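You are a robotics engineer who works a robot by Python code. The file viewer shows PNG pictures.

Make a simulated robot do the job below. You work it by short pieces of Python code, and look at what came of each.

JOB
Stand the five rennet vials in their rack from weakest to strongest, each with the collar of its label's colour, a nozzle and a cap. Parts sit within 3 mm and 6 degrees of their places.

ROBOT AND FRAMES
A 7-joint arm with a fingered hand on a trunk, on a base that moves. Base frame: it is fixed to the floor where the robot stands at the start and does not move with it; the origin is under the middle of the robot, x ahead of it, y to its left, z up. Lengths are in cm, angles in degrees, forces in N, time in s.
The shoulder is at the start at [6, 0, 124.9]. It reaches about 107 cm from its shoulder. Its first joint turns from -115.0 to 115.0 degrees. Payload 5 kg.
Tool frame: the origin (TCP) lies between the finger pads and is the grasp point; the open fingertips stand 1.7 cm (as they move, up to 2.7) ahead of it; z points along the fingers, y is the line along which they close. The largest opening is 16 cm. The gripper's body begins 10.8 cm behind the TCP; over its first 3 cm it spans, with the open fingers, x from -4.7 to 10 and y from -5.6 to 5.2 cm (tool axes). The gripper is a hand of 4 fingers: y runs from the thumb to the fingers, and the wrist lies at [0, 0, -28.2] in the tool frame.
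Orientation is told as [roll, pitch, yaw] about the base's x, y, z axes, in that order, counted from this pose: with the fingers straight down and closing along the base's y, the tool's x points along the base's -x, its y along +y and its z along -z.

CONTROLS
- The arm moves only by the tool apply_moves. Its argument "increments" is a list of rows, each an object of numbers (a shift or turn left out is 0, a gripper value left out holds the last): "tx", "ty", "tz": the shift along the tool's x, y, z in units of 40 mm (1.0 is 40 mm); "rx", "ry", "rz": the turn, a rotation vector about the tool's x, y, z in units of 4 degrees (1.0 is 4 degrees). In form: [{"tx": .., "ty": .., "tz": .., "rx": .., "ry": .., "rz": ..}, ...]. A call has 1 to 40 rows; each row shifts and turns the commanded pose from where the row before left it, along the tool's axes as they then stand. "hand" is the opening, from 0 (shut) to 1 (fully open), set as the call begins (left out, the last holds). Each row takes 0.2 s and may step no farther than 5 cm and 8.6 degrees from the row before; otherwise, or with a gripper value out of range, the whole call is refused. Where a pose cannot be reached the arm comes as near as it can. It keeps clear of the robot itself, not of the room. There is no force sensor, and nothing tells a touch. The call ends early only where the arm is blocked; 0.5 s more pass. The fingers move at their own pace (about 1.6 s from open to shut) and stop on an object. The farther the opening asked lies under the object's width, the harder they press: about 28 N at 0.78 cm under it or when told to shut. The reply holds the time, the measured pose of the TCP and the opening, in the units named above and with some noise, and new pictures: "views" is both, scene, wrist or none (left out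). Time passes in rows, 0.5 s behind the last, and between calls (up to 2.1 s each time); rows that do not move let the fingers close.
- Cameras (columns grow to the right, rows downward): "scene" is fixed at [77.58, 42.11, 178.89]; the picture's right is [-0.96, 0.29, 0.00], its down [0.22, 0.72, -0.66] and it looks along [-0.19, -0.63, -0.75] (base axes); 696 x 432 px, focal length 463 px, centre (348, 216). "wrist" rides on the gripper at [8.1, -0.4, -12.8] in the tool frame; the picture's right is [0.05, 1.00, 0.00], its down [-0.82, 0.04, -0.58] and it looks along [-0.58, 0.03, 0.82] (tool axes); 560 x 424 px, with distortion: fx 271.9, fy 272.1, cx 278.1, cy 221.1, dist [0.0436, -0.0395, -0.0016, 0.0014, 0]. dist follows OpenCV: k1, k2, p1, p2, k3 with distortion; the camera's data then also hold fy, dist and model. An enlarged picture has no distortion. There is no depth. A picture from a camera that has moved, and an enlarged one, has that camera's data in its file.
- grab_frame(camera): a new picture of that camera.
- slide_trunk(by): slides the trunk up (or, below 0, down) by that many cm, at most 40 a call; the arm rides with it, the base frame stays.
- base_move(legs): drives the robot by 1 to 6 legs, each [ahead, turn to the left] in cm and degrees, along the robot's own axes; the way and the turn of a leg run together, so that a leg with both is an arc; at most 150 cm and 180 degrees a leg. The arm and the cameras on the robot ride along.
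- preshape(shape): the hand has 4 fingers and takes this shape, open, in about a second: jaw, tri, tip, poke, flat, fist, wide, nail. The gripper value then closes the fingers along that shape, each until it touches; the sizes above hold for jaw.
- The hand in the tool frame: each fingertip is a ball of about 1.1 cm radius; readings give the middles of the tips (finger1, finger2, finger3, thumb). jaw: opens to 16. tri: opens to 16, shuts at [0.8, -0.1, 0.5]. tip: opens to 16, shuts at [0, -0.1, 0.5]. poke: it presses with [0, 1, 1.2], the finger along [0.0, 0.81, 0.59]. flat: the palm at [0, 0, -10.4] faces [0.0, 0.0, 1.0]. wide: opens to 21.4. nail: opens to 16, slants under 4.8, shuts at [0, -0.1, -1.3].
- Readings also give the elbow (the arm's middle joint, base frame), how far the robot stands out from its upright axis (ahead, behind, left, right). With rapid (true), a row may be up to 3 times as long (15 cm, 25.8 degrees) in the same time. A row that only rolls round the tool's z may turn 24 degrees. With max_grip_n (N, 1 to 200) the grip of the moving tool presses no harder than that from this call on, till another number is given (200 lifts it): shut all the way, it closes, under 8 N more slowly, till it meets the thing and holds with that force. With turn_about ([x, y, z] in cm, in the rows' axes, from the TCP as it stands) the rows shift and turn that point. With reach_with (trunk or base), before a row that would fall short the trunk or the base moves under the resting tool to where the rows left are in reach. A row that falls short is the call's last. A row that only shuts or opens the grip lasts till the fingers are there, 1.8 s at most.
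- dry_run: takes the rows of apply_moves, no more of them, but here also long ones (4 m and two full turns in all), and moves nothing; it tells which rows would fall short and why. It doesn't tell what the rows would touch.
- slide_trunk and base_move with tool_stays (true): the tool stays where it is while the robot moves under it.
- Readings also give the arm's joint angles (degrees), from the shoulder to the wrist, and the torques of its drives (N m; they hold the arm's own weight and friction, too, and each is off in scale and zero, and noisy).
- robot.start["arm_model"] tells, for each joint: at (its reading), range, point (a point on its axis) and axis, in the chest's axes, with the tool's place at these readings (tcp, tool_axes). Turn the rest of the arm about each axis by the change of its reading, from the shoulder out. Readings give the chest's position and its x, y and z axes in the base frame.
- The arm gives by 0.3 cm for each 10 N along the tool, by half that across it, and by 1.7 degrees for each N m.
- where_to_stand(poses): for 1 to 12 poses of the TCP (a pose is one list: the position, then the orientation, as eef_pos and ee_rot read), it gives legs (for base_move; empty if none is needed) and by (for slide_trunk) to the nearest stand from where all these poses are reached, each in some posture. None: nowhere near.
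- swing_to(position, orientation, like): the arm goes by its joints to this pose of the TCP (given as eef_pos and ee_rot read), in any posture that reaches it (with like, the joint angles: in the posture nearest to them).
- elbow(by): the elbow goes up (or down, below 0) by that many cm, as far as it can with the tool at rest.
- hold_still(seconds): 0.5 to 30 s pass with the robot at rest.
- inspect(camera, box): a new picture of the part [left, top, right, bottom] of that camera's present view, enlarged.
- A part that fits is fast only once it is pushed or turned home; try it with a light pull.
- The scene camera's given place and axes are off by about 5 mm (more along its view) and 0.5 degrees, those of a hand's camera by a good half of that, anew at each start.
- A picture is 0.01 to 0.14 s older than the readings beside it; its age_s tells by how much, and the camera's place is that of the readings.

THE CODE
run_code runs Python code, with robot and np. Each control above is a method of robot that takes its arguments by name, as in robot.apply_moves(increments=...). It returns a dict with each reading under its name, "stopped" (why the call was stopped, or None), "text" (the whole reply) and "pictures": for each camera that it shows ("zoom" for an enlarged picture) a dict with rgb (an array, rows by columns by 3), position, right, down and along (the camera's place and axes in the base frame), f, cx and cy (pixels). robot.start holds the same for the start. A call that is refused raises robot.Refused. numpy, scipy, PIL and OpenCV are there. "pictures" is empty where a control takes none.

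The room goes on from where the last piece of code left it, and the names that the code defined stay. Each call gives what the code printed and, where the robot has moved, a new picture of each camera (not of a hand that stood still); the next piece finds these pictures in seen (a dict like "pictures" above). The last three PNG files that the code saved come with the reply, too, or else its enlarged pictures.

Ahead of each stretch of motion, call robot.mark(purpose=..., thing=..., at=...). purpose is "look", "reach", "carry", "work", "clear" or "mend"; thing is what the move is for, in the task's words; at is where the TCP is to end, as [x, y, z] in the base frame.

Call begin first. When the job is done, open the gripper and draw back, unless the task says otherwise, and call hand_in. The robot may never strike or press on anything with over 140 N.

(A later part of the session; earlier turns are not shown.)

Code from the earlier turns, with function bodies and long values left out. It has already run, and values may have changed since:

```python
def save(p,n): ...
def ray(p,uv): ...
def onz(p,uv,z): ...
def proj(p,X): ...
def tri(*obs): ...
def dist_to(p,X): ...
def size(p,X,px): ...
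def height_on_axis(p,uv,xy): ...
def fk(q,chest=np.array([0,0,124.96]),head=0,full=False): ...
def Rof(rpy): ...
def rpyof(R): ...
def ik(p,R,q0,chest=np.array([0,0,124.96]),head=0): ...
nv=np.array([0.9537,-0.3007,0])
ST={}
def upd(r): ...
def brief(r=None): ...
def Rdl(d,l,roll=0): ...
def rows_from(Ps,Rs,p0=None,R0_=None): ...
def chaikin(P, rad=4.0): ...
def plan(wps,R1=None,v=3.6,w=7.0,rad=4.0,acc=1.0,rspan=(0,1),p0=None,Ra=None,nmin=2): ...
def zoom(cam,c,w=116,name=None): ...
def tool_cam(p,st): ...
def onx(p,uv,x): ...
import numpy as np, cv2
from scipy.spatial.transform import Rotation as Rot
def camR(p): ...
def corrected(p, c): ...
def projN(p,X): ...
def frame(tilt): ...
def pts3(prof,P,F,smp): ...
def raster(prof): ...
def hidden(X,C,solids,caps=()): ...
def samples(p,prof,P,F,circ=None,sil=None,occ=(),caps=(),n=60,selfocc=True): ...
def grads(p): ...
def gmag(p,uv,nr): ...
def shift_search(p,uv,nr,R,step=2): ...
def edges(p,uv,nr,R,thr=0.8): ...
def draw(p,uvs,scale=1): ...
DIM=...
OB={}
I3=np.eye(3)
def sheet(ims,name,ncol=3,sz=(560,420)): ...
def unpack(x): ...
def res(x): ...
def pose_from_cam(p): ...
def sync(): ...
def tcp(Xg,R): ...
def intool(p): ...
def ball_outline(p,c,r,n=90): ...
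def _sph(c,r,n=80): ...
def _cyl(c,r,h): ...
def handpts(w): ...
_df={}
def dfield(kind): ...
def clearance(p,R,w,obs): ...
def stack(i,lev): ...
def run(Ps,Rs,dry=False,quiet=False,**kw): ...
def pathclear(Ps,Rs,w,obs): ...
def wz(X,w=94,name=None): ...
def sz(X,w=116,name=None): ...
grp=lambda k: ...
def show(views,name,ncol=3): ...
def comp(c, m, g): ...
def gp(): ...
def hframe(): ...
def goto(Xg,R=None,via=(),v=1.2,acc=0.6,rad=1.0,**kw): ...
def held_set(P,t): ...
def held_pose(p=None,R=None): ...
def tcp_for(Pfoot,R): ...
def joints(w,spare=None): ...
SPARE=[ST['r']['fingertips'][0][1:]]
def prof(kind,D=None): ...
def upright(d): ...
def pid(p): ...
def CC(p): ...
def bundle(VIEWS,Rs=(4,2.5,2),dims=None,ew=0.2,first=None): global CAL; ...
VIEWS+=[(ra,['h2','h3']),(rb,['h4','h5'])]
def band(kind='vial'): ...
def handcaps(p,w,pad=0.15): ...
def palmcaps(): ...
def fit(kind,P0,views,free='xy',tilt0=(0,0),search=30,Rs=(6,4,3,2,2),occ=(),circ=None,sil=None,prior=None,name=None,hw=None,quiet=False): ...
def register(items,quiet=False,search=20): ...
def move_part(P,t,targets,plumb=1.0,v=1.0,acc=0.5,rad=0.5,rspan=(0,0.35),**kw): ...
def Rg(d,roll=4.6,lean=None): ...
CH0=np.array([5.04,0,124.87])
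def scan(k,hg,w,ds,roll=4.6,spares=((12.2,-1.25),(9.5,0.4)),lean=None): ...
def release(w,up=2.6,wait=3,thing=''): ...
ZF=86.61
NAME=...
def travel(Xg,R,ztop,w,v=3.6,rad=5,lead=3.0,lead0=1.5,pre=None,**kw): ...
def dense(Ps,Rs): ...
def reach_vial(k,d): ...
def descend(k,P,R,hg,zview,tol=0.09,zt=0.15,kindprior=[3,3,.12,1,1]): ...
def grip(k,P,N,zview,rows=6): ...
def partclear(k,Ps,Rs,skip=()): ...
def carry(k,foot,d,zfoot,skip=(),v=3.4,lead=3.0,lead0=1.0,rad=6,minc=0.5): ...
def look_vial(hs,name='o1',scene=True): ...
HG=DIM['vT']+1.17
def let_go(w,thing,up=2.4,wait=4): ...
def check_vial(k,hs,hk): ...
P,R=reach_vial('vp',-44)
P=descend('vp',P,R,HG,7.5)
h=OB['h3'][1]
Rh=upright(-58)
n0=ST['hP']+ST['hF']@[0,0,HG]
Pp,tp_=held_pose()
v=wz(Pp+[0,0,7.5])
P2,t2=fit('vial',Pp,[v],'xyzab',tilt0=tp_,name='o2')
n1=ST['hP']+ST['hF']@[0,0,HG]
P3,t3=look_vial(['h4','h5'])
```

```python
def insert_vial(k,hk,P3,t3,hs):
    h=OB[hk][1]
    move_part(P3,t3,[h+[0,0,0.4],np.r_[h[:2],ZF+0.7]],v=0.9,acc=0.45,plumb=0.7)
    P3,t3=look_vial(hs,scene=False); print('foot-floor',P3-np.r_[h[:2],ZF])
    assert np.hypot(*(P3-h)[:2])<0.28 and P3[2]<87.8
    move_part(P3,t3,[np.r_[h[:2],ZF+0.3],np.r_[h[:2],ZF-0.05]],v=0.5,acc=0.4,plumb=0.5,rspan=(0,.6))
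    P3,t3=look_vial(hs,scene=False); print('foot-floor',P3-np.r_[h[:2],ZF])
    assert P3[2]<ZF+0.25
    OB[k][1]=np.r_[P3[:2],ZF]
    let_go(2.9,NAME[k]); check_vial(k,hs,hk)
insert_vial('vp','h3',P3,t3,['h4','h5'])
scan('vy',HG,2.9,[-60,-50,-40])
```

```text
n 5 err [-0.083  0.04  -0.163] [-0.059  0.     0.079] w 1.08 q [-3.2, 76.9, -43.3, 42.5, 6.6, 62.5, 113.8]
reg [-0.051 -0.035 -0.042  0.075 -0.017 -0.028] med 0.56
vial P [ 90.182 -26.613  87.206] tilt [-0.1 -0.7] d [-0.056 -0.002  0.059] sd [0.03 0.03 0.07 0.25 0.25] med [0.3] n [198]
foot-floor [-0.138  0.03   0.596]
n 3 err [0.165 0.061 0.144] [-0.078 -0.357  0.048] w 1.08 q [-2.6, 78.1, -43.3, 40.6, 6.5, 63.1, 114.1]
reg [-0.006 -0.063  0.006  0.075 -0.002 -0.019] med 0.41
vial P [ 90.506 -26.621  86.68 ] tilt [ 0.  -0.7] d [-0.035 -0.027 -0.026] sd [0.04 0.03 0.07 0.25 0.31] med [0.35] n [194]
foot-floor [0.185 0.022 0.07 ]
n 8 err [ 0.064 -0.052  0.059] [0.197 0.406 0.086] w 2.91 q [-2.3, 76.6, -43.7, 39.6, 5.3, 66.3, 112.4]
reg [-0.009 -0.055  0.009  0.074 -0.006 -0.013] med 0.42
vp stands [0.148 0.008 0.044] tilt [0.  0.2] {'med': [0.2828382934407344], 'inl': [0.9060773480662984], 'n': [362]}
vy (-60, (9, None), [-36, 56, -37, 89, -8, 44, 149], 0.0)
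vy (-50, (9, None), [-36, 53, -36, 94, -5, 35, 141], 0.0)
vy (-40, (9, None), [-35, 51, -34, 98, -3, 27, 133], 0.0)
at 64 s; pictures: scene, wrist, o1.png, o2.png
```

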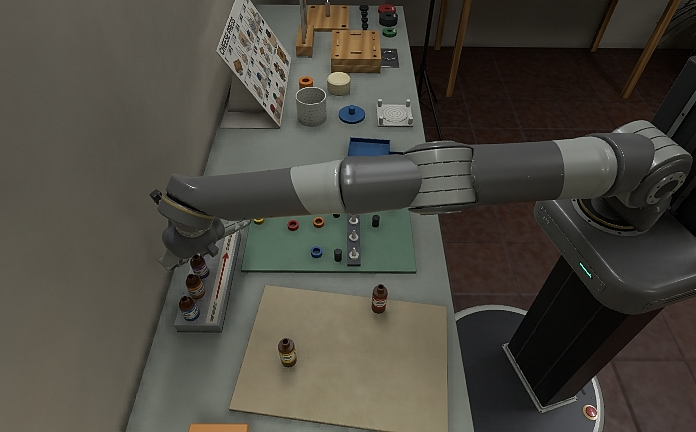

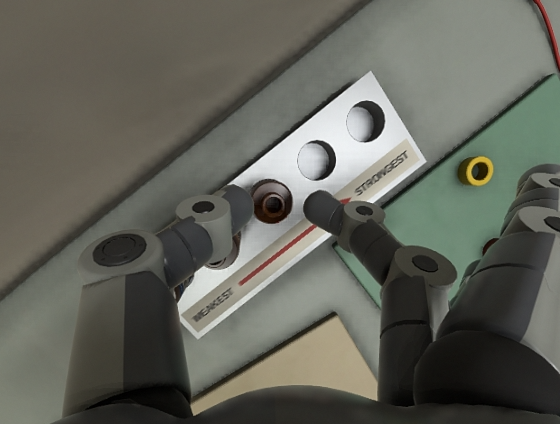

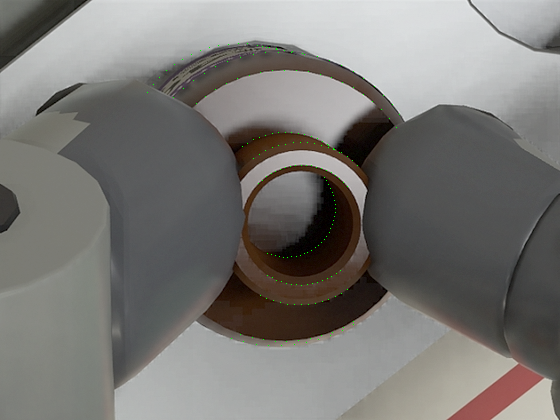

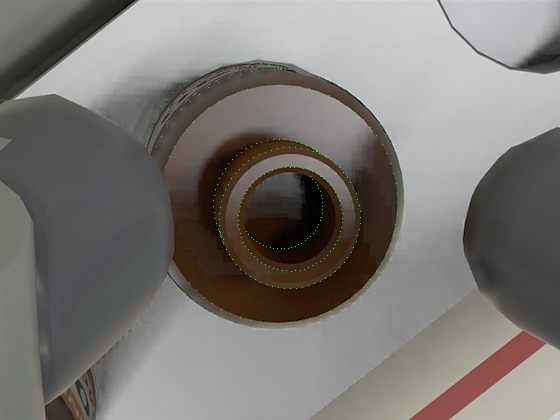

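```python
MV=[]
_run=run
def run(Ps,Rs,dry=False,**kw):
    if dry: return _run(Ps,Rs,dry=True)
    a=dict(p0=ST['p'].copy(),R0=ST['R'].copy(),r0=ST['r'],w0=pid(ST['w']),Ps=np.array(Ps),Rs=list(Rs))
    r=_run(Ps,Rs,**kw); a.update(p1=ST['p'].copy(),R1=ST['R'].copy(),r1=r,w1=pid(ST['w'])); MV.append(a); return r
P,R=reach_vial('vy',-54)
assert ST['fit']['med'][0]<0.5 and np.hypot(*(P-OB['vy'][1])[:2])<0.5
HG=DIM['vT']+1.13
P=descend('vy',P,R,HG,7.5)
```

```text
clear (1.33, 'vy', 38)
13 every row is in reach
n 13 err [-0.012 -0.027 -0.09 ] [ 0.007 -0.288 -0.114] w 2.91 q [-43.3, 57.2, -47.9, 92.5, 9.7, 41.8, 130.9]
vial P [75.75  -0.73  87.012] tilt [0. 0.] d [-0.023 -0.045  0.017] sd [0.01 0.   0.05] med [0.27] n [358]
off [ 0.007  0.021 -2.094]
n 4 err [0.11  0.221 0.006] [ 0.137  0.293 -0.089] w 2.91 q [-42.4, 59.4, -46.7, 91.4, 10.8, 41.1, 131.2]
vial P [75.702 -0.698 87.034] tilt [0. 0.] d [-0.048  0.032  0.039] sd [0.01 0.   0.04] med [0.24] n [350]
off [0.063 0.237 0.017]
n 1 err [ 0.003 -0.084  0.022] [ 0.025 -0.031  0.016] w 2.91 q [-42.3, 59.1, -46.6, 91.9, 10.9, 40.7, 131.0]
vial P [75.67  -0.723 87.009] tilt [0. 0.] d [-0.032 -0.025  0.015] sd [0.01 0.   0.04] med [0.3] n [358]
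off [-0.069 -0.006 -0.046]
at 69 s; pictures: scene, wrist, o1.png
```

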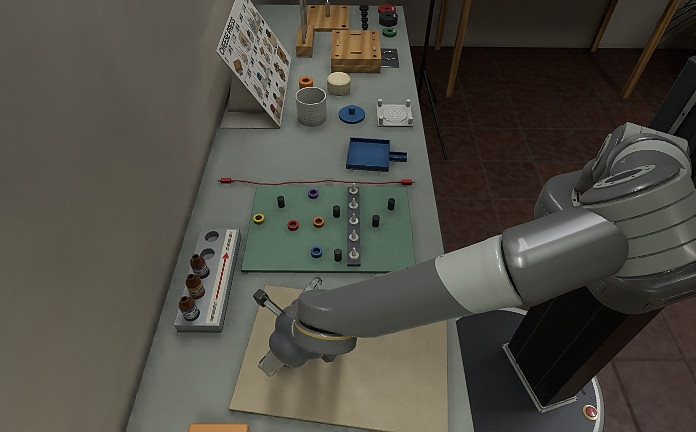

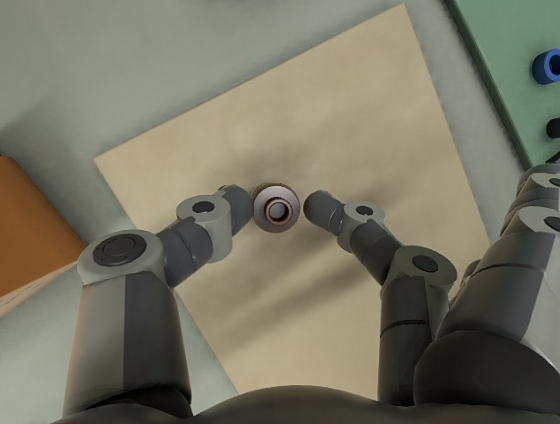

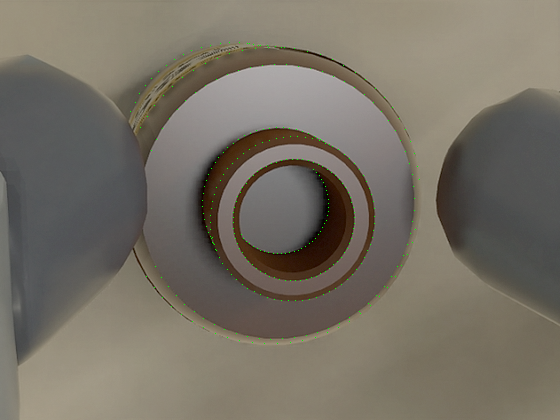

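```python
def grip(k,P,N,zview,rows=7,w=0.0):
    r=upd(robot.apply_moves(increments=[{}]*rows,hand=w/16,max_grip_n=N)); sync(); SPARE[0]=r['fingertips'][0][1:]
    print('w',r['width'],r['fingertips'],r['time_s'])
    v=wz(P+[0,0,zview]); P2,t2=fit(OB[k][0],P,[v],'xyzab',name='o2'); held_set(P2,t2); return P2,t2
P2,t2=grip('vy',P,7,7.5,rows=7,w=1.05); print('neck in tool',ST['hP']+ST['hF']@[0,0,HG])
```

```text
w 1.67 [[3.02, 10.29, -0.02], [0.04, 1.6, 0.58], [-2.96, 10.59, -0.09], [-0.02, -2.01, 0.25]] 71.0
vial P [75.428 -0.747 87.04 ] tilt [-0.9  0.8] d [-0.241 -0.024  0.031] sd [0.03 0.03 0.05 0.22 0.22] med [0.27] n [276]
neck in tool [-0.133 -0.068  0.501]
at 71 s; pictures: scene, wrist, o2.png
```

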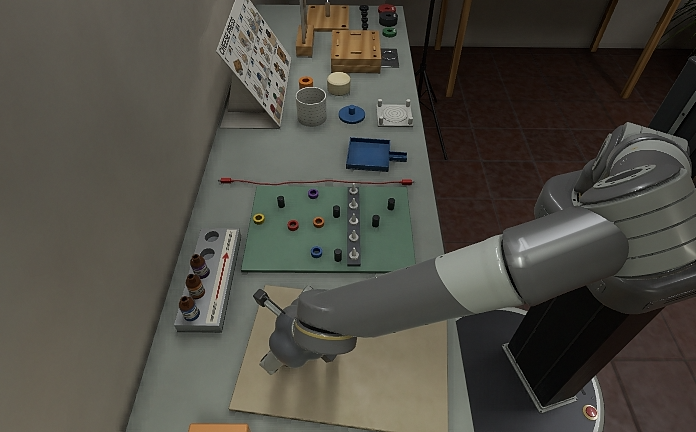

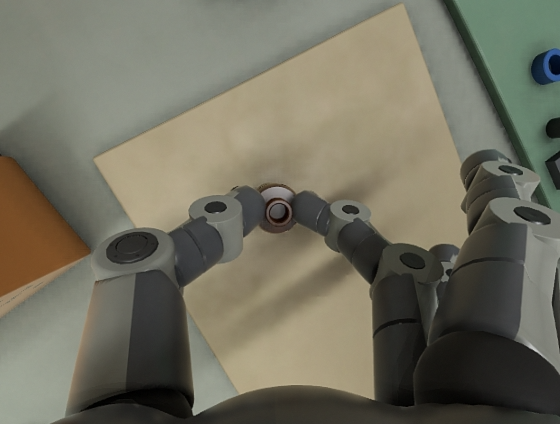

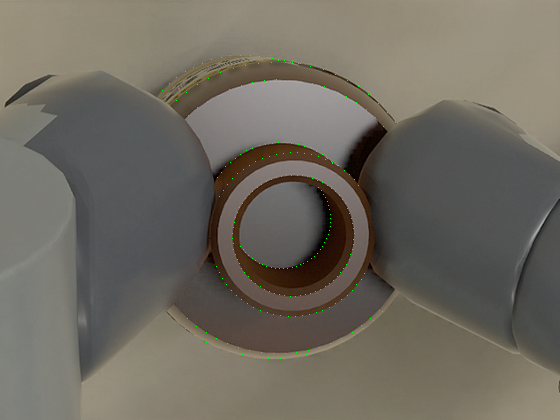

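```python
def lift_check(k,hg,zview,up=2.5,tol=0.3):
    n0=ST['hP']+ST['hF']@[0,0,hg]
    goto(gp()+[0,0,up],v=1.5,acc=0.7,hand=0.0); SPARE[0]=ST['r']['fingertips'][0][1:]
    Pp,tp_=held_pose(); v=wz(Pp+[0,0,zview]); P2,t2=fit(OB[k][0],Pp,[v],'xyzab',tilt0=tp_,name='o2'); held_set(P2,t2); n1=ST['hP']+ST['hF']@[0,0,hg]; print('grip point in tool',n1)
    assert np.linalg.norm(n1-n0)<tol and ST['fit']['med'][0]<0.7
    return P2,t2
h=OB['h4'][1]; Rh=upright(-58)
robot.mark(purpose='carry',thing=NAME['vy']+' to the fourth hole',at=tcp_for(np.r_[h[:2],ZF],Rh).tolist())
lift_check('vy',HG,7.5)
r=carry('vy',h+[0,0,1.2],-58,96.8)
P3,t3=look_vial(['h5']); print('foot-hole',P3-h)
```

```text
n 4 err [ 0.023 -0.095 -0.135] [ 0.102 -0.128  0.05 ] w 1.29 q [-43.2, 56.9, -48.0, 92.4, 9.6, 42.7, 130.0]
vial P [75.534 -0.608 89.25 ] tilt [0.4 0.1] d [ 0.063  0.219 -0.156] sd [0.04 0.04 0.06 0.3  0.32] med [0.3] n [219]
grip point in tool [-0.257 -0.1    0.609]
clear hand (2.9, 'wall', 47) part (0.56, 'vp')
17 every row is in reach
Traceback (most recent call last):
  File "code57", line 11, in <module>
    r=carry('vy',h+[0,0,1.2],-58,96.8)
  File "code48", line 17, in carry
    assert c[0]>minc and c2[0]>0.8 and 'every row' in t
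           ^^^^^^^^^^^^^^^^^^^^^^^^^^^^^^^^^^^^^^^^^^^^
AssertionError
at 72 s; pictures: scene, wrist, o2.png
```

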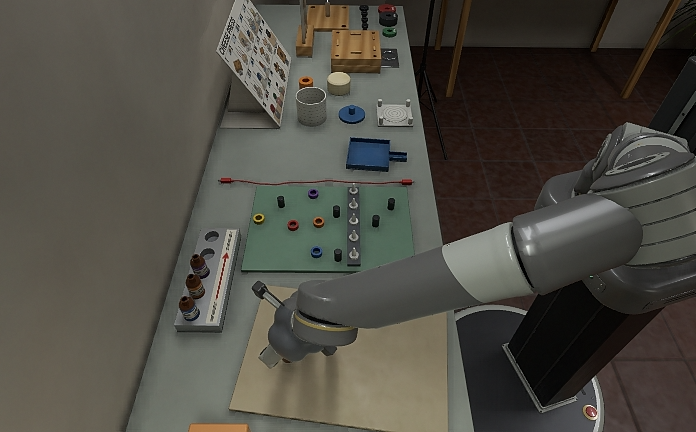

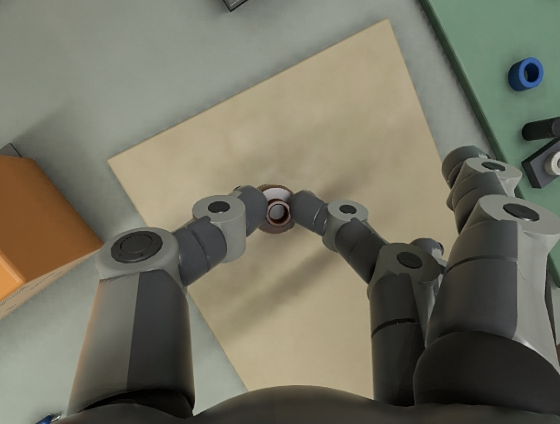

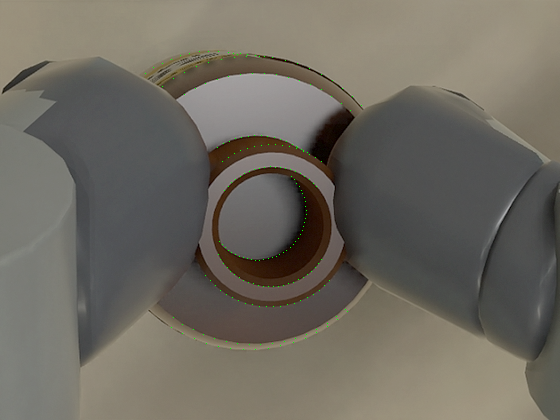

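```python
def carry(k,foot,d,zfoot,skip=(),v=3.4,lead=3.0,lead0=1.0,rad=6,minc=0.5,via=None,minp=0.8,drop=1.5):
    R=upright(d); f0=held_pose()[0]; foot=np.array(foot,float); un=lambda a:a*[1,1,0]/np.linalg.norm(a[:2])
    vs=[] if via is None else [np.r_[np.array(via)[:2],zfoot]]
    u0=un((vs[0] if vs else foot)-f0); u1=un(foot-(vs[0] if vs else f0))
    Fs,Rs=plan([np.r_[f0[:2],zfoot]+u0*lead0]+vs+[np.r_[foot[:2],zfoot]-u1*lead,foot+[0,0,min(drop,(zfoot-foot[2])/2)],foot],R,v=v,acc=0.8,rad=rad,p0=f0,rspan=(0.08,0.9))
    Ps=np.array([f-Q@ST['hP'] for f,Q in zip(Fs,Rs)])
    c=pathclear(*dense(Ps,Rs),ST['r']['width'],{a:b for a,b in OB.items() if a!=k}); c2=partclear(k,Ps,Rs,skip); print('clear hand',c,'part',c2); t=run(Ps,Rs,dry=True)
    assert c[0]>minc and c2[0]>minp and 'every row' in t
    return run(Ps,Rs)
r=carry('vy',h+[0,0,1.2],-58,93.0,via=h-nv*9,lead=1.2,lead0=2)
P3,t3=look_vial(['h5']); print('foot-hole',P3-h)
```

```text
clear hand (2.9, 'wall', 44) part (2.22, 'vp')
16 every row is in reach
n 16 err [-0.016  0.005  0.2  ] [-0.413  0.315  0.059] w 1.19 q [0.3, 74.2, -42.9, 43.9, 5.7, 61.4, 110.2]
reg [-0.014 -0.038 -0.009  0.06  -0.012 -0.008] med 0.47
vial P [ 88.747 -31.91   90.085] tilt [-0.5 -0.6] d [ 0.13  -0.055 -0.019] sd [0.04 0.03 0.06 0.25 0.32] med [0.31] n [212]
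vial P [ 88.802 -31.889  90.063] tilt [-0.4 -1. ] d [ 0.055  0.021 -0.023] sd [0.03 0.02 0.05 0.19 0.2 ] med [0.31 0.51] n [210, 74]
foot-hole [ 0.121 -0.092  1.358]
at 76 s; pictures: scene, wrist, o1.png
```

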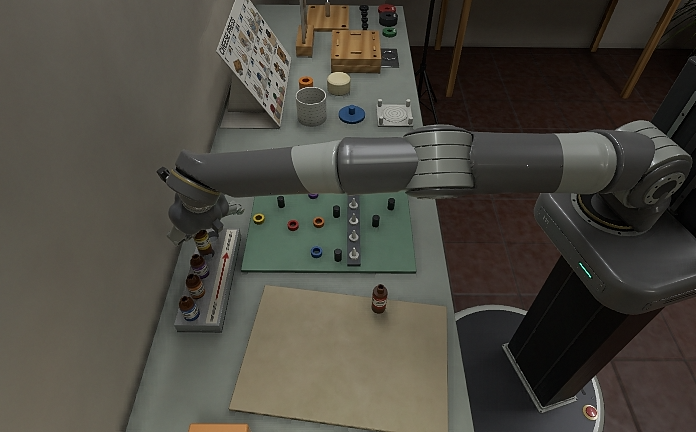

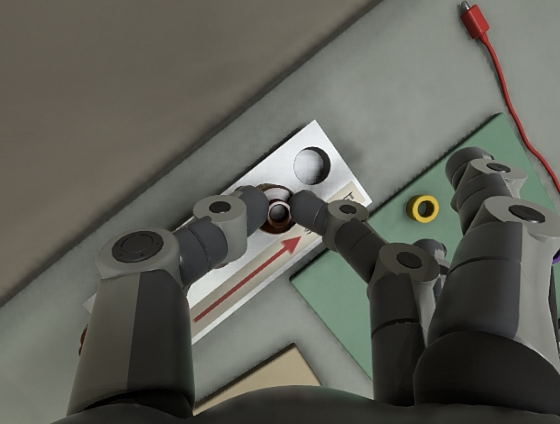

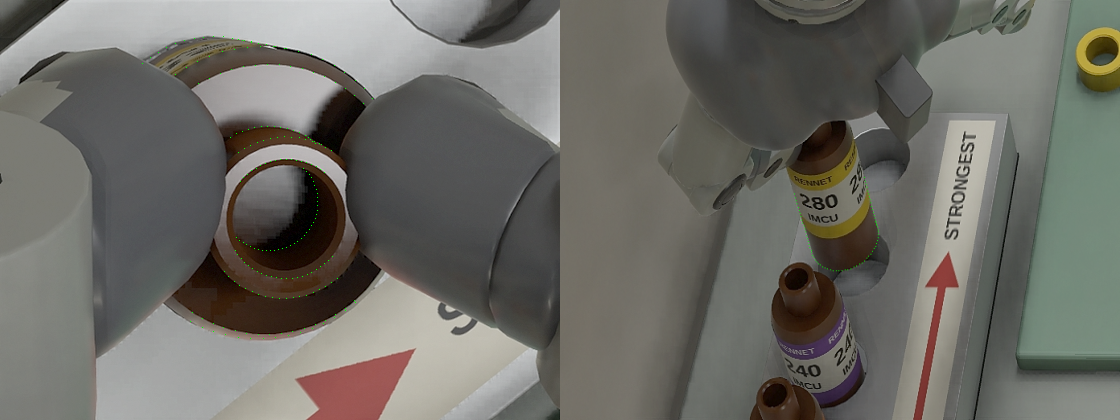

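```python
def insert_vial(k,hk,P3,t3,hs,hs2=None):
    h=OB[hk][1]
    move_part(P3,t3,[h+[0,0,0.4],np.r_[h[:2],ZF+0.7]],v=0.9,acc=0.45,plumb=0.7)
    P3,t3=look_vial(hs,scene=False); print('foot-floor',P3-np.r_[h[:2],ZF])
    assert np.hypot(*(P3-h)[:2])<0.28 and P3[2]<87.8
    xy=h[:2]+0.55*(P3-h)[:2]
    move_part(P3,t3,[np.r_[xy,ZF+0.3],np.r_[xy,ZF-0.05]],v=0.5,acc=0.4,plumb=0,rspan=(0,.6))
    P3,t3=look_vial(hs,scene=False); print('foot-floor',P3-np.r_[h[:2],ZF])
    assert P3[2]<ZF+0.25
    OB[k][1]=np.r_[P3[:2],ZF]
    let_go(2.9,NAME[k]); check_vial(k,hs2 or hs,hk)
insert_vial('vy','h4',P3,t3,['h5'])
scan('vr',HG,2.9,[-60,-50,-40])
```

```text
n 5 err [ 0.006 -0.107  0.079] [-0.074 -0.26   0.024] w 1.19 q [0.9, 76.8, -42.5, 42.4, 6.2, 60.5, 111.2]
reg [-0.03  -0.014  0.014  0.02  -0.034 -0.008] med 0.56
vial P [ 88.739 -31.87   87.373] tilt [-0.1 -0.7] d [ 0.012  0.046 -0.017] sd [0.04 0.04 0.06 0.27 0.32] med [0.38] n [210]
foot-floor [ 0.058 -0.072  0.763]
n 3 err [-0.075  0.155 -0.018] [ 0.054 -0.031 -0.073] w 1.19 q [0.8, 77.3, -42.4, 42.6, 6.5, 59.8, 111.6]
reg [-0.006 -0.106 -0.029  0.131  0.008 -0.018] med 0.58
vial P [ 88.751 -31.771  86.605] tilt [ 0.1 -1.2] d [ 0.108 -0.097  0.063] sd [0.05 0.04 0.07 0.32 0.34] med [0.48] n [206]
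foot-floor [ 0.069  0.026 -0.005]
n 8 err [-0.077 -0.149 -0.001] [-0.024 -0.012  0.062] w 3.08 q [0.6, 75.4, -42.7, 43.1, 5.8, 61.4, 110.4]
reg [-0.085 -0.075  0.005  0.099 -0.1   -0.033] med 0.63
vy stands [-0.064  0.04   0.086] tilt [-0.  0.] {'med': [0.24484053451217946], 'inl': [0.8932584269662921], 'n': [356]}
vr (-60, (9, None), [-53, 43, -50, 132, 14, 16, 140], 0.0)
vr (-50, (9, None), [-51, 39, -48, 136, 18, 7, 130], 0.0)
vr (-40, (8.28, 'n1'), [-45, 35, -43, 139, 21, -1, 119], 0.0)
at 81 s; pictures: scene, wrist, o1.png, o2.png
```

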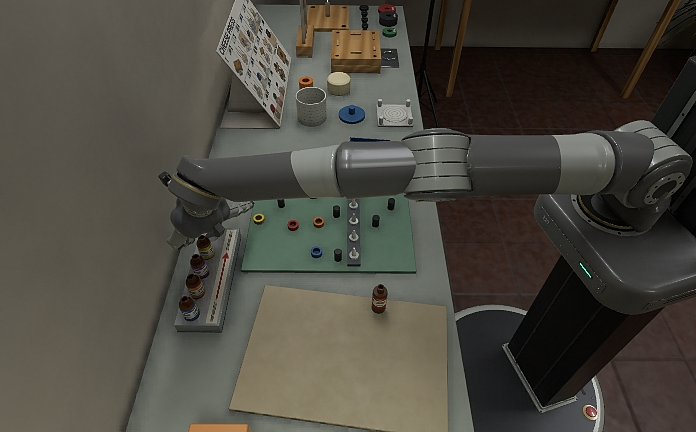

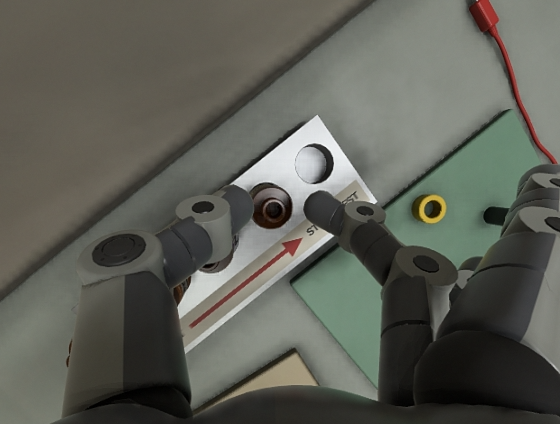

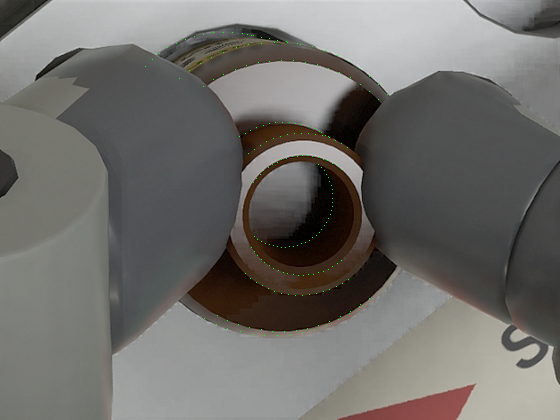

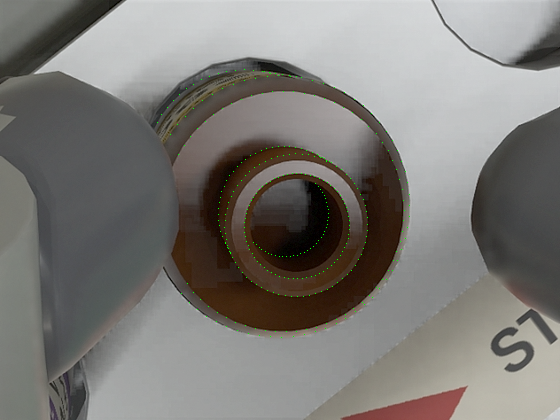

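```python
vc=wz(OB['cy'][1]+[0,0,0.7]); vc['hw']=3.0; vh5=wz(OB['h5'][1]); vh5['hw']=3.0
Pc,_=fit('collar',OB['cy'][1],[vc],'xy',name='o3'); VIEWS+=[(vc,['cy']),(vh5,['h5'])]; OB['cy'][1]=Pc
P,R=reach_vial('vr',-60)
assert ST['fit']['med'][0]<0.5 and np.hypot(*(P-OB['vr'][1])[:2])<0.5
G=np.array([0.03,-0.08,0.5])
P=descend('vr',P,R,HG,7.5)
```

```text
collar P [ 74.839 -40.207  86.972] tilt [0. 0.] d [-0.019 -0.063  0.   ] sd [0.01 0.01] med [0.71] n [288]
clear (1.3, 'vr', 47)
16 every row is in reach
n 16 err [0.327 0.05  0.059] [0.258 0.143 0.069] w 3.08 q [-57.1, 41.6, -55.3, 132.0, 17.7, 19.9, 133.8]
vial P [53.893 -6.94  87.055] tilt [0. 0.] d [-0.075 -0.096  0.06 ] sd [0.01 0.   0.05] med [0.26] n [380]
off [-0.073  0.422 -2.198]
n 4 err [-0.11  -0.077 -0.007] [-0.16  -0.006 -0.417] w 3.08 q [-54.9, 44.0, -51.8, 132.5, 20.8, 16.2, 134.7]
vial P [53.91  -6.982 87.124] tilt [0. 0.] d [ 0.016 -0.042  0.129] sd [0.01 0.   0.04] med [0.29] n [356]
off [ 0.031 -0.13   0.076]
n 1 err [ 0.052  0.139 -0.073] [0.102 0.038 0.029] w 3.08 q [-55.0, 44.0, -52.0, 132.2, 20.6, 16.8, 134.6]
vial P [53.888 -6.917 86.972] tilt [0. 0.] d [-0.022  0.066 -0.022] sd [0.01 0.   0.04] med [0.27] n [362]
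off [ 0.028  0.1   -0.078]
n 1 err [0.018 0.03  0.173] [ 0.022 -0.134 -0.016] w 3.08 q [-55.0, 43.9, -52.0, 132.4, 20.7, 16.5, 134.6]
vial P [53.959 -6.89  87.066] tilt [0. 0.] d [0.071 0.027 0.071] sd [0.01 0.   0.04] med [0.25] n [351]
off [ 0.029 -0.043 -0.08 ]
at 87 s; pictures: scene, wrist, o3.png, o1.png
```

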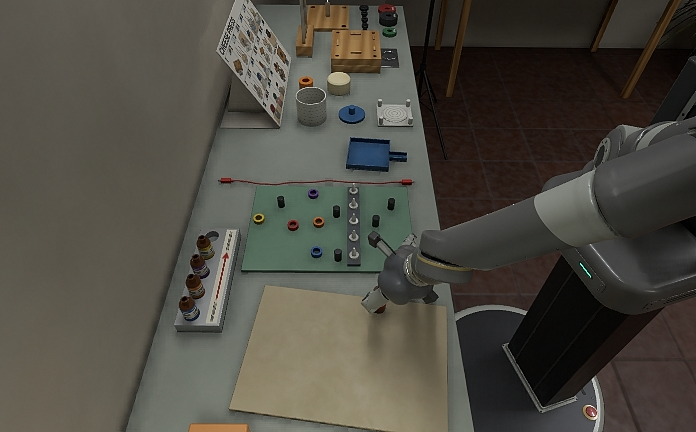

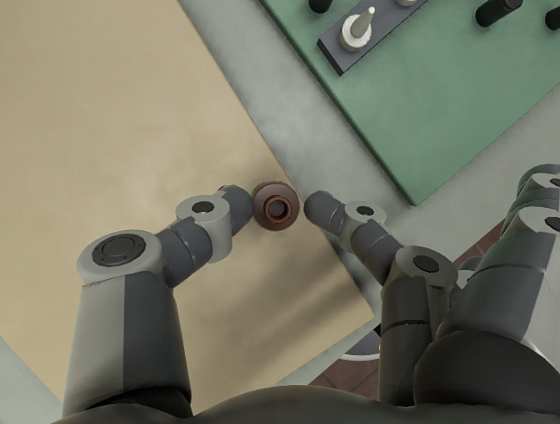

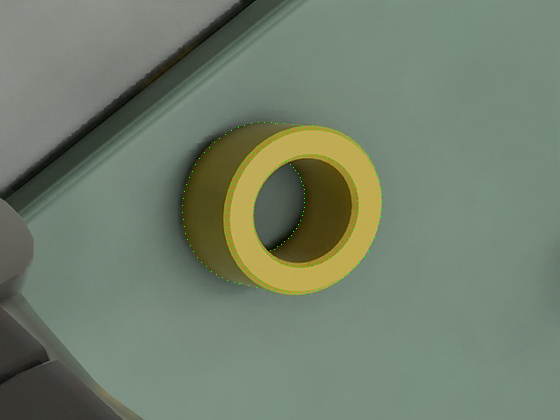

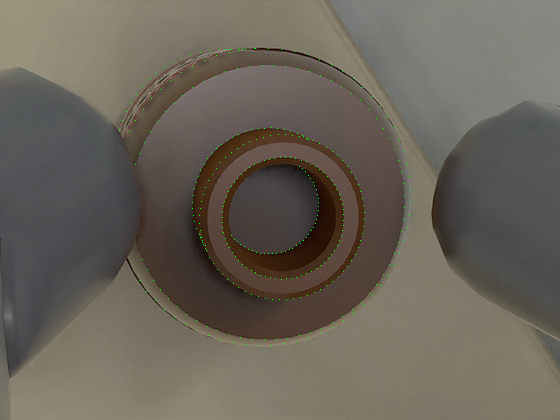

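```python
P2,t2=grip('vr',P,7,7.5,rows=8); print('neck in tool',ST['hP']+ST['hF']@[0,0,HG])
assert 1.2<ST['r']['width']<1.9 and ST['fit']['med'][0]<0.6 and np.abs(t2).max()<3
h=OB['h5'][1]; Rh=upright(-60)
robot.mark(purpose='carry',thing=NAME['vr']+' to the strongest hole',at=tcp_for(np.r_[h[:2],ZF],Rh).tolist())
lift_check('vr',HG,7.5)
r=carry('vr',h+[0,0,1.2],-60,93.2,lead=1.5,lead0=2)
P3,t3=look_vial(['cy']); print('foot-hole',P3-h)
```

```text
w 1.34 [[3.06, 9.71, 0.4], [-0.06, 1.59, 0.57], [-3.03, 10.0, 0.32], [0.02, -1.84, 0.38]] 89.4
vial P [53.874 -6.875 87.084] tilt [-0.3  0.4] d [-0.085  0.015  0.018] sd [0.04 0.03 0.06 0.26 0.29] med [0.31] n [229]
neck in tool [-0.014 -0.148  0.584]
n 4 err [-0.231 -0.066  0.006] [-0.018  0.156  0.029] w 1.29 q [-58.8, 41.5, -56.9, 133.1, 18.1, 20.1, 133.6]
vial P [53.612 -6.762 89.522] tilt [0.7 0.8] d [-0.007  0.181 -0.067] sd [0.04 0.04 0.06 0.31 0.31] med [0.26] n [220]
grip point in tool [-0.064 -0.196  0.631]
clear hand (3.29, 'vy', 56) part (1.69, 'vy')
19 every row is in reach
n 19 err [0.286 0.271 0.067] [ 0.075 -0.062 -0.007] w 1.26 q [3.3, 74.2, -43.7, 45.5, 8.8, 58.1, 108.9]
reg [ 0.054 -0.077 -0.021  0.106  0.092 -0.049] med 0.58
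vial P [ 87.316 -36.785  89.977] tilt [0.2 0. ] d [-0.016 -0.106  0.006] sd [0.04 0.04 0.06 0.32 0.28] med [0.22] n [215]
vial P [ 87.3   -36.793  89.937] tilt [0.1 0.1] d [-0.016 -0.008 -0.04 ] sd [0.03 0.04 0.05 0.28 0.22] med [0.34 0.7 ] n [216, 60]
foot-hole [0.263 0.168 1.233]
at 95 s; pictures: scene, wrist, o2.png, o1.png
```

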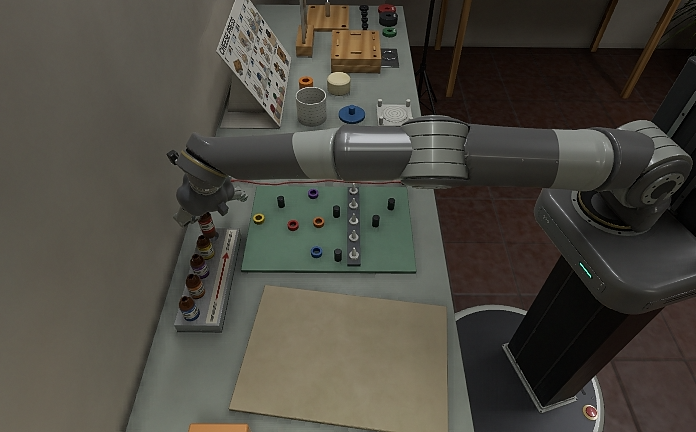

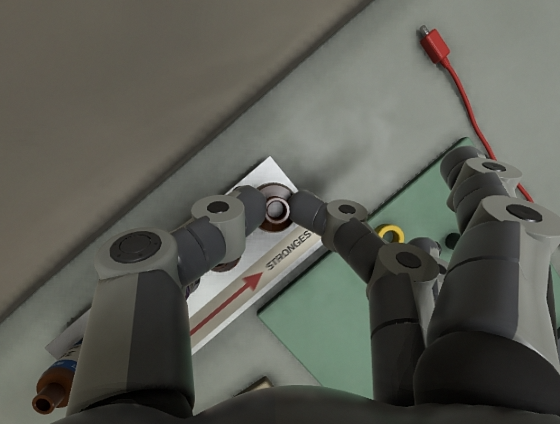

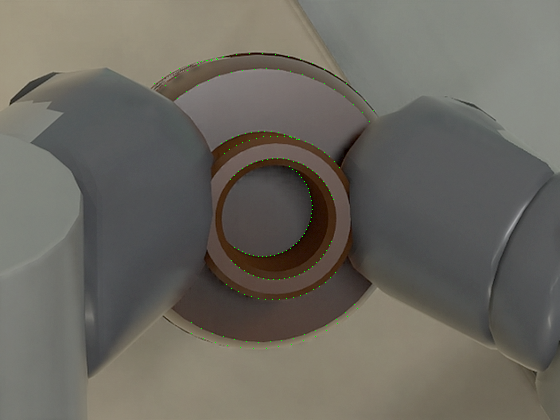

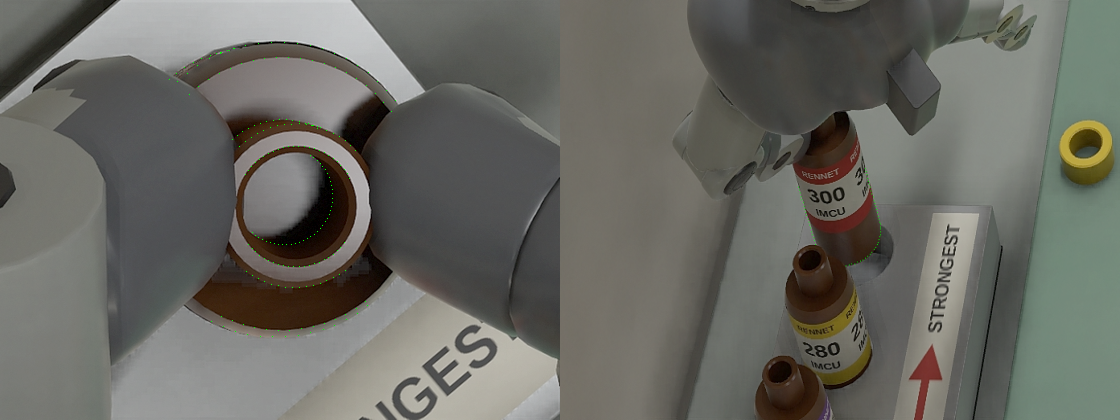

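```python
insert_vial('vr','h5',P3,t3,['cy'])
s1=sz(OB['vp'][1]+[0,0,5],w=174,name='o3')
```

```text
n 5 err [ 0.075 -0.069 -0.1  ] [ 0.17   0.135 -0.006] w 1.26 q [3.5, 76.2, -43.2, 45.6, 9.8, 55.6, 110.1]
reg [ 0.032 -0.072 -0.012  0.089  0.049 -0.045] med 0.59
vial P [ 87.183 -36.958  87.255] tilt [ 0.3 -0.3] d [0.092 0.046 0.047] sd [0.05 0.04 0.06 0.33 0.33] med [0.33] n [213]
foot-floor [0.146 0.003 0.645]
n 3 err [-0.302  0.075  0.101] [-0.063 -0.125  0.002] w 1.26 q [3.2, 76.2, -43.0, 46.7, 10.2, 54.4, 110.4]
reg [-0.014 -0.106  0.009  0.129 -0.018 -0.058] med 0.49
vial P [ 86.885 -36.94   86.626] tilt [-0.1 -0.2] d [ 0.05  -0.046 -0.035] sd [0.04 0.04 0.07 0.3  0.27] med [0.24] n [216]
foot-floor [-0.152  0.021  0.016]
n 8 err [ 0.147 -0.32  -0.255] [0.001 0.164 0.019] w 3.04 q [3.3, 74.6, -43.4, 46.5, 9.4, 56.5, 109.2]
Traceback (most recent call last):
  File "code59", line 12, in insert_vial
    let_go(2.9,NAME[k]); check_vial(k,hs2 or hs,hk)
                         ~~~~~~~~~~^^^^^^^^^^^^^^^^
  File "code50", line 7, in check_vial
    register([(wz(OB[j][1]+[0,0,7.5*(j[0]=='v')],w=94),j) for j in hs])
    ~~~~~~~~^^^^^^^^^^^^^^^^^^^^^^^^^^^^^^^^^^^^^^^^^^^^^^^^^^^^^^^^^^^
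  File "code39", line 54, in register
    so=least_squares(f,c); c=so.x
  File "code39", line 53, in f
    return np.r_[np.concatenate(out),c/PSIG]
                 ~~~~~~~~~~~~~~^^^^^
ValueError: need at least one array to concatenate
at 100 s; pictures: scene, wrist, o1.png
```

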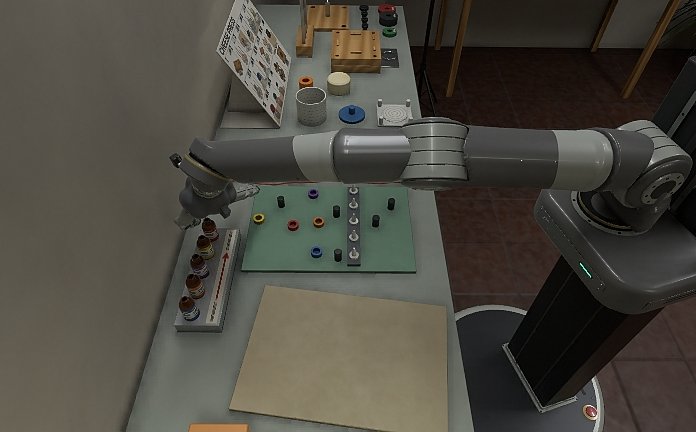

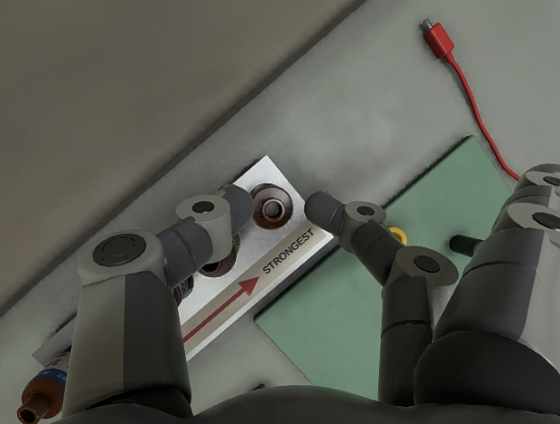

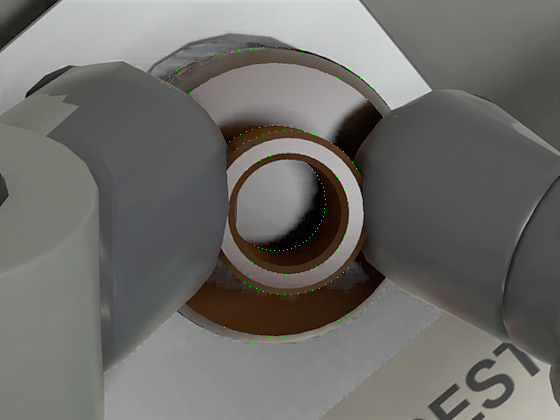

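```python
VK=['vb','vo','vp','vy','vr']
s1=sz(OB['vo'][1]+[0,0,5]); s2=sz(OB['vy'][1]+[0,0,5]); ims=[]
for i,k in enumerate(VK):
    occ=[(prof('vial'),OB[j][1],I3) for j in VK if j!=k]
    Pv,_=fit('vial',OB[k][1],[s1 if i<3 else s2],'xy',circ=[3,4,5,6,8],search=4,occ=occ,quiet=True); print(k,(Pv-OB['h%d'%(i+1)][1])[:2],(OB[k][1]-OB['h%d'%(i+1)][1])[:2],ST['fit']['med'])
v=wz(OB['vr'][1]+[0,0,7.5]); Pv,tv=fit('vial',OB['vr'][1],[v],'xyzab')
save(sz(OB['vp'][1]+[0,0,5],w=174),'o1.png')
# landing errors against the tracked command
c=(MV[0]['p0'].copy(),MV[0]['R0'].copy()); sh=np.array([11.04,0,124.87])
def wr(p,R): return p-R[:,2]*28.17
for m in MV:
    C=[comp(c,(m['p0'],m['R0']),(P_,R_)) for P_,R_ in zip(m['Ps'],m['Rs'])]; prev=([c]+C)[-2]; prev2=([c,c]+C)[-3]; c=C[-1]
    pf,Rf=fk(np.array(m['r1']['joint angles']),CH0); pr_=np.array(m['r1']['eef_pos'])
    dd=lambda x: np.linalg.norm(wr(*x)-sh)
    print(len(C),'cam',(m['p1']-c[0]).round(2),'rd',(pr_-c[0]).round(2),'fk',(pf-c[0]).round(2),'rot',np.degrees(Rot.from_matrix(Rf@c[1].T).as_rotvec()).round(2),'ext err %.2f last %.3f %.3f'%(dd((pf,Rf))-dd(c),dd(c)-dd(prev),dd(prev)-dd(prev2)),'lastd',(c[0]-prev[0]).round(2))
```

```text
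vb [0.049 0.075] [0.026 0.071] [0.2759500194718091]
vo [-0.088 -0.049] [-0.086 -0.05 ] [0.26956986474579725]
vp [0.161 0.019] [0.148 0.008] [0.31471646649703044]
vy [-0.044  0.066] [-0.064  0.04 ] [0.2327867833788133]
vr [-0.117  0.074] [-0.152  0.021] [0.2592731256883629]
vial P [ 86.79  -36.999  86.585] tilt [0.  0.3] d [-0.095 -0.058 -0.025] sd [0.02 0.03 0.05 0.23 0.18] med [0.25] n [359]
13 cam [-0.01 -0.03 -0.09] rd [ 0.07 -0.06 -0.1 ] fk [ 0.05  0.02 -0.18] rot [ 0.08 -0.37 -0.08] ext err -0.08 last -0.141 -0.365 lastd [-0.23  0.41 -0.34]
4 cam [ 0.11  0.19 -0.08] rd [ 0.2   0.19 -0.13] fk [ 0.17  0.22 -0.21] rot [ 0.19 -0.06 -0.17] ext err 0.22 last 0.034 0.073 lastd [-0.   -0.   -0.31]
1 cam [ 0.11  0.11 -0.06] rd [ 0.33  0.17 -0.12] fk [ 0.14  0.21 -0.22] rot [ 0.27 -0.03 -0.12] ext err 0.18 last -0.187 0.000 lastd [-0.15 -0.19  0.02]
4 cam [ 0.06  0.08 -0.16] rd [ 0.12  0.21 -0.27] fk [ 0.08  0.2  -0.31] rot [ 0.28 -0.09 -0.11] ext err 0.09 last -0.011 -0.037 lastd [-0.    0.    0.36]
16 cam [-0.05  0.04 -0.08] rd [ 0.03  0.04 -0.07] fk [ 0.01  0.08 -0.01] rot [-0.02  0.1  -0.13] ext err 0.06 last 0.005 0.296 lastd [-0.   -0.   -0.55]
5 cam [-0.05 -0.07  0.  ] rd [-0.01 -0.01 -0.09] fk [ 0.01  0.04 -0.04] rot [-0.09 -0.17 -0.1 ] ext err -0.05 last 0.014 0.029 lastd [ 0.    0.   -0.28]
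3 cam [-0.13  0.08 -0.02] rd [-0.01 -0.03  0.04] fk [-0.03  0.1   0.  ] rot [-0.06 -0.14 -0.1 ] ext err -0.10 last 0.012 0.002 lastd [-0.    0.   -0.22]
8 cam [-0.21 -0.06 -0.02] rd [ 0.03 -0.08 -0.12] fk [-0.03  0.06 -0.12] rot [-0.1  -0.12 -0.07] ext err -0.09 last -0.010 -0.030 lastd [ 0.   -0.    0.35]
16 cam [ 0.16  0.05 -0.09] rd [ 0.38  0.2  -0.08] fk [ 0.25  0.15 -0.18] rot [ 0.23 -0.1  -0.05] ext err 0.23 last -0.346 -0.877 lastd [-0.41  0.29 -0.37]
4 cam [ 0.05 -0.03 -0.1 ] rd [ 0.19  0.11 -0.26] fk [ 0.12  0.09 -0.25] rot [-0.03 -0.04 -0.31] ext err 0.21 last 0.032 -0.012 lastd [ 0.   -0.   -0.33]
1 cam [ 0.1   0.11 -0.17] rd [ 0.15  0.14 -0.15] fk [ 0.12  0.13 -0.22] rot [ 0.04  0.06 -0.4 ] ext err 0.27 last 0.123 0.000 lastd [0.13 0.04 0.08]
1 cam [0.12 0.14 0.  ] rd [ 0.2   0.27 -0.07] fk [ 0.13  0.15 -0.13] rot [ 0.03 -0.04 -0.36] ext err 0.22 last -0.073 0.000 lastd [-0.07 -0.07 -0.08]
4 cam [-0.14  0.09  0.05] rd [-0.05  0.05 -0.07] fk [-0.11  0.11 -0.07] rot [ 0.07  0.01 -0.37] ext err -0.01 last -0.017 -0.057 lastd [0.   0.   0.36]
19 cam [-0.08  0.12  0.07] rd [ 0.   -0.02 -0.03] fk [-0.13  0.02 -0.02] rot [ 0.09 -0.02 -0.37] ext err -0.06 last 0.009 0.284 lastd [ 0.   -0.   -0.53]
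5 cam [-0.    0.05 -0.03] rd [ 0.03 -0.02 -0.1 ] fk [ 0.02  0.08 -0.12] rot [ 0.17  0.03 -0.3 ] ext err 0.08 last 0.015 0.032 lastd [ 0.   -0.   -0.28]
3 cam [-0.3   0.13  0.08] rd [-0.14  0.14 -0.01] fk [-0.15  0.16 -0.01] rot [ 0.17 -0.03 -0.31] ext err -0.12 last 0.012 -0.008 lastd [ 0.   -0.   -0.18]
8 cam [-0.16 -0.2  -0.18] rd [-0.02 -0.16 -0.19] fk [-0.12 -0.06 -0.19] rot [ 0.19  0.07 -0.39] ext err 0.04 last -0.013 -0.038 lastd [-0.    0.    0.35]
at 100 s; pictures: o1.png
```

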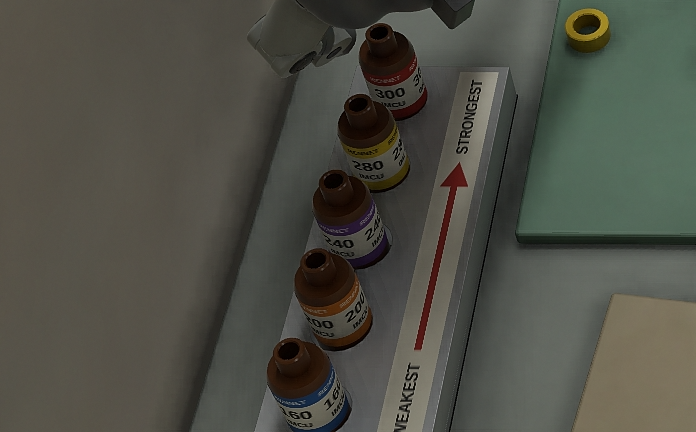

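```python
OB['vr'][1]=np.r_[OB['h5'][1][:2]+[-0.125,0.06],ZF]
_df.clear()
for k in('cr','cy','cp','co','cb'):
    scan(k,1.12,4.0,[-90,-75,-60,-45,-30,-15,0,15],spares=((12.2,-1.25),(11.2,-0.5),(10.2,0.0)))
for d in(-50,-55,-60,-65,-70):
    R=Rg(d); out=[]
    for i,k in enumerate(VK):
        o={j:OB[j] for j in VK if j!=k}
        for j in VK[i+1:]: o['c'+j]=('collar',OB[j][1]+[0,0,DIM['vT']])
        p=tcp(OB[k][1]+[0,0,DIM['vT']+1.15],R); q,e=ik(p,R,np.array([-5,75,-43,42,5,60,115.]),CH0)
        out.append((clearance(p,R,2.6,o),clearance(p,R,3.6,o)[0],int(q[3]),round(float(e),1)))
    print(d,out)
```

```text
cr (-90, (0.4, 'k2'), [-2, 64, -35, 84, -2, 39, 148], 0.0)
cr (-75, (0.0, 'k2'), [-2, 61, -34, 92, 3, 26, 136], 0.0)
cr (-60, (0.0, 'k2'), [3, 57, -28, 98, 5, 14, 121], 0.0)
cr (-45, (1.4, 'k2'), [13, 52, -19, 102, 4, 4, 107], 0.0)
cr (-30, (0.0, 'cp'), [26, 50, -6, 104, -5, -1, 95], 0.0)
cr (-15, (0.0, 'cp'), [41, 50, 8, 104, -17, 0, 83], 0.0)
cr (0, (0.4, 'k5'), [56, 53, 23, 101, -26, 6, 66], 0.0)
cr (15, (0.56, 'k5'), [66, 59, 34, 97, -28, 16, 41], 0.0)
cy (-90, (0.0, 'cr'), [8, 74, -30, 58, -12, 55, 146], 0.0)
cy (-75, (0.86, 'k5'), [7, 69, -29, 69, -8, 40, 135], 0.0)
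cy (-60, (1.08, 'k5'), [10, 64, -25, 76, -4, 27, 122], 0.0)
cy (-45, (0.0, 'k5'), [17, 60, -16, 81, -4, 18, 107], 0.0)
cy (-30, (0.12, 'k5'), [28, 58, -4, 84, -9, 13, 92], 0.0)
cy (-15, (1.06, 'k5'), [41, 59, 10, 84, -16, 14, 75], 0.0)
cy (0, (1.81, 'k5'), [52, 62, 23, 81, -21, 19, 53], 0.0)
cy (15, (2.91, 'cr'), [58, 66, 31, 75, -21, 29, 29], 0.0)
cp (-90, (0.0, 'n5'), [8, 62, -35, 91, 2, 29, 140], 0.0)
cp (-75, (0.0, 'n5'), [11, 58, -31, 97, 5, 16, 125], 0.0)
cp (-60, (1.07, 'n5'), [20, 53, -22, 102, 5, 6, 111], 0.0)
cp (-45, (2.58, 'n5'), [32, 50, -10, 104, -1, 0, 98], 0.0)
cp (-30, (2.35, 'co'), [47, 49, 4, 105, -13, -1, 87], 0.0)
cp (-15, (1.98, 'k2'), [62, 52, 18, 103, -24, 3, 72], 0.0)
cp (0, (0.67, 'k2'), [75, 57, 31, 99, -29, 13, 50], 0.0)
cp (15, (1.39, 'k2'), [81, 62, 38, 94, -28, 24, 24], 0.0)
co (-90, (0.0, 'k2'), [-6, 60, -38, 99, 5, 29, 146], 0.0)
co (-75, (0.0, 'k2'), [-4, 56, -35, 105, 10, 16, 132], 0.0)
co (-60, (0.0, 'k2'), [3, 52, -28, 110, 12, 4, 117], 0.0)
co (-45, (0.0, 'k2'), [15, 47, -17, 114, 8, -5, 104], 0.0)
co (-30, (0.48, 'k2'), [29, 45, -5, 115, -3, -9, 94], 0.0)
co (-15, (1.32, 'cp'), [45, 46, 7, 115, -18, -8, 86], 0.0)
co (0, (0.0, 'cp'), [61, 49, 22, 112, -31, -1, 71], 0.0)
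co (15, (0.0, 'cp'), [74, 55, 36, 108, -33, 11, 45], 0.0)
cb (-90, (0.0, 'k1'), [-17, 61, -40, 99, 4, 34, 153], 0.0)
cb (-75, (0.0, 'n1'), [-17, 58, -38, 105, 10, 21, 140], 0.0)
cb (-60, (0.0, 'n2'), [-12, 53, -33, 111, 14, 9, 125], 0.0)
cb (-45, (0.0, 'n3'), [-3, 48, -24, 116, 14, -3, 111], 0.0)
cb (-30, (0.0, 'k2'), [11, 45, -13, 118, 6, -10, 100], 0.0)
cb (-15, (0.0, 'k2'), [26, 44, -1, 119, -7, -12, 92], 0.0)
cb (0, (0.0, 'co'), [41, 45, 11, 118, -23, -9, 83], 0.0)
cb (15, (0.11, 'k1'), [58, 50, 27, 114, -34, 0, 65], 0.0)
-50 [((1.21, 'cvo'), 0.92, 39, 0.0), ((0.26, 'vb'), 0.17, 46, 0.0), ((0.28, 'vo'), 0.17, 48, 0.0), ((0.08, 'vp'), 0.06, 51, 0.0), ((0.2, 'vy'), 0.09, 51, 0.0)]
-55 [((1.37, 'cvo'), 1.12, 33, 0.0), ((0.51, 'vb'), 0.45, 41, 0.0), ((0.54, 'vo'), 0.53, 44, 0.0), ((0.4, 'vp'), 0.3, 47, 0.0), ((0.45, 'vy'), 0.38, 47, 0.0)]
-60 [((1.56, 'cvo'), 1.36, 22, 0.0), ((0.79, 'vb'), 0.82, 35, 0.0), ((0.86, 'vo'), 0.84, 39, 0.0), ((0.64, 'vp'), 0.67, 42, 0.0), ((0.72, 'vy'), 0.76, 43, 0.0)]
-65 [((1.76, 'cvo'), 1.6, 11, 0.5), ((1.13, 'vb'), 1.13, 26, 0.0), ((1.15, 'vo'), 1.13, 32, 0.0), ((0.97, 'vp'), 0.99, 37, 0.0), ((1.07, 'vy'), 1.04, 38, 0.0)]
-70 [((1.92, 'cvo'), 1.76, 11, 1.3), ((1.43, 'vb'), 1.41, 11, 0.3), ((1.4, 'vo'), 1.45, 20, 0.0), ((1.3, 'vp'), 1.26, 29, 0.0), ((1.34, 'vy'), 1.34, 31, 0.0)]
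at 100 s; pictures: none, as the robot has not moved
```

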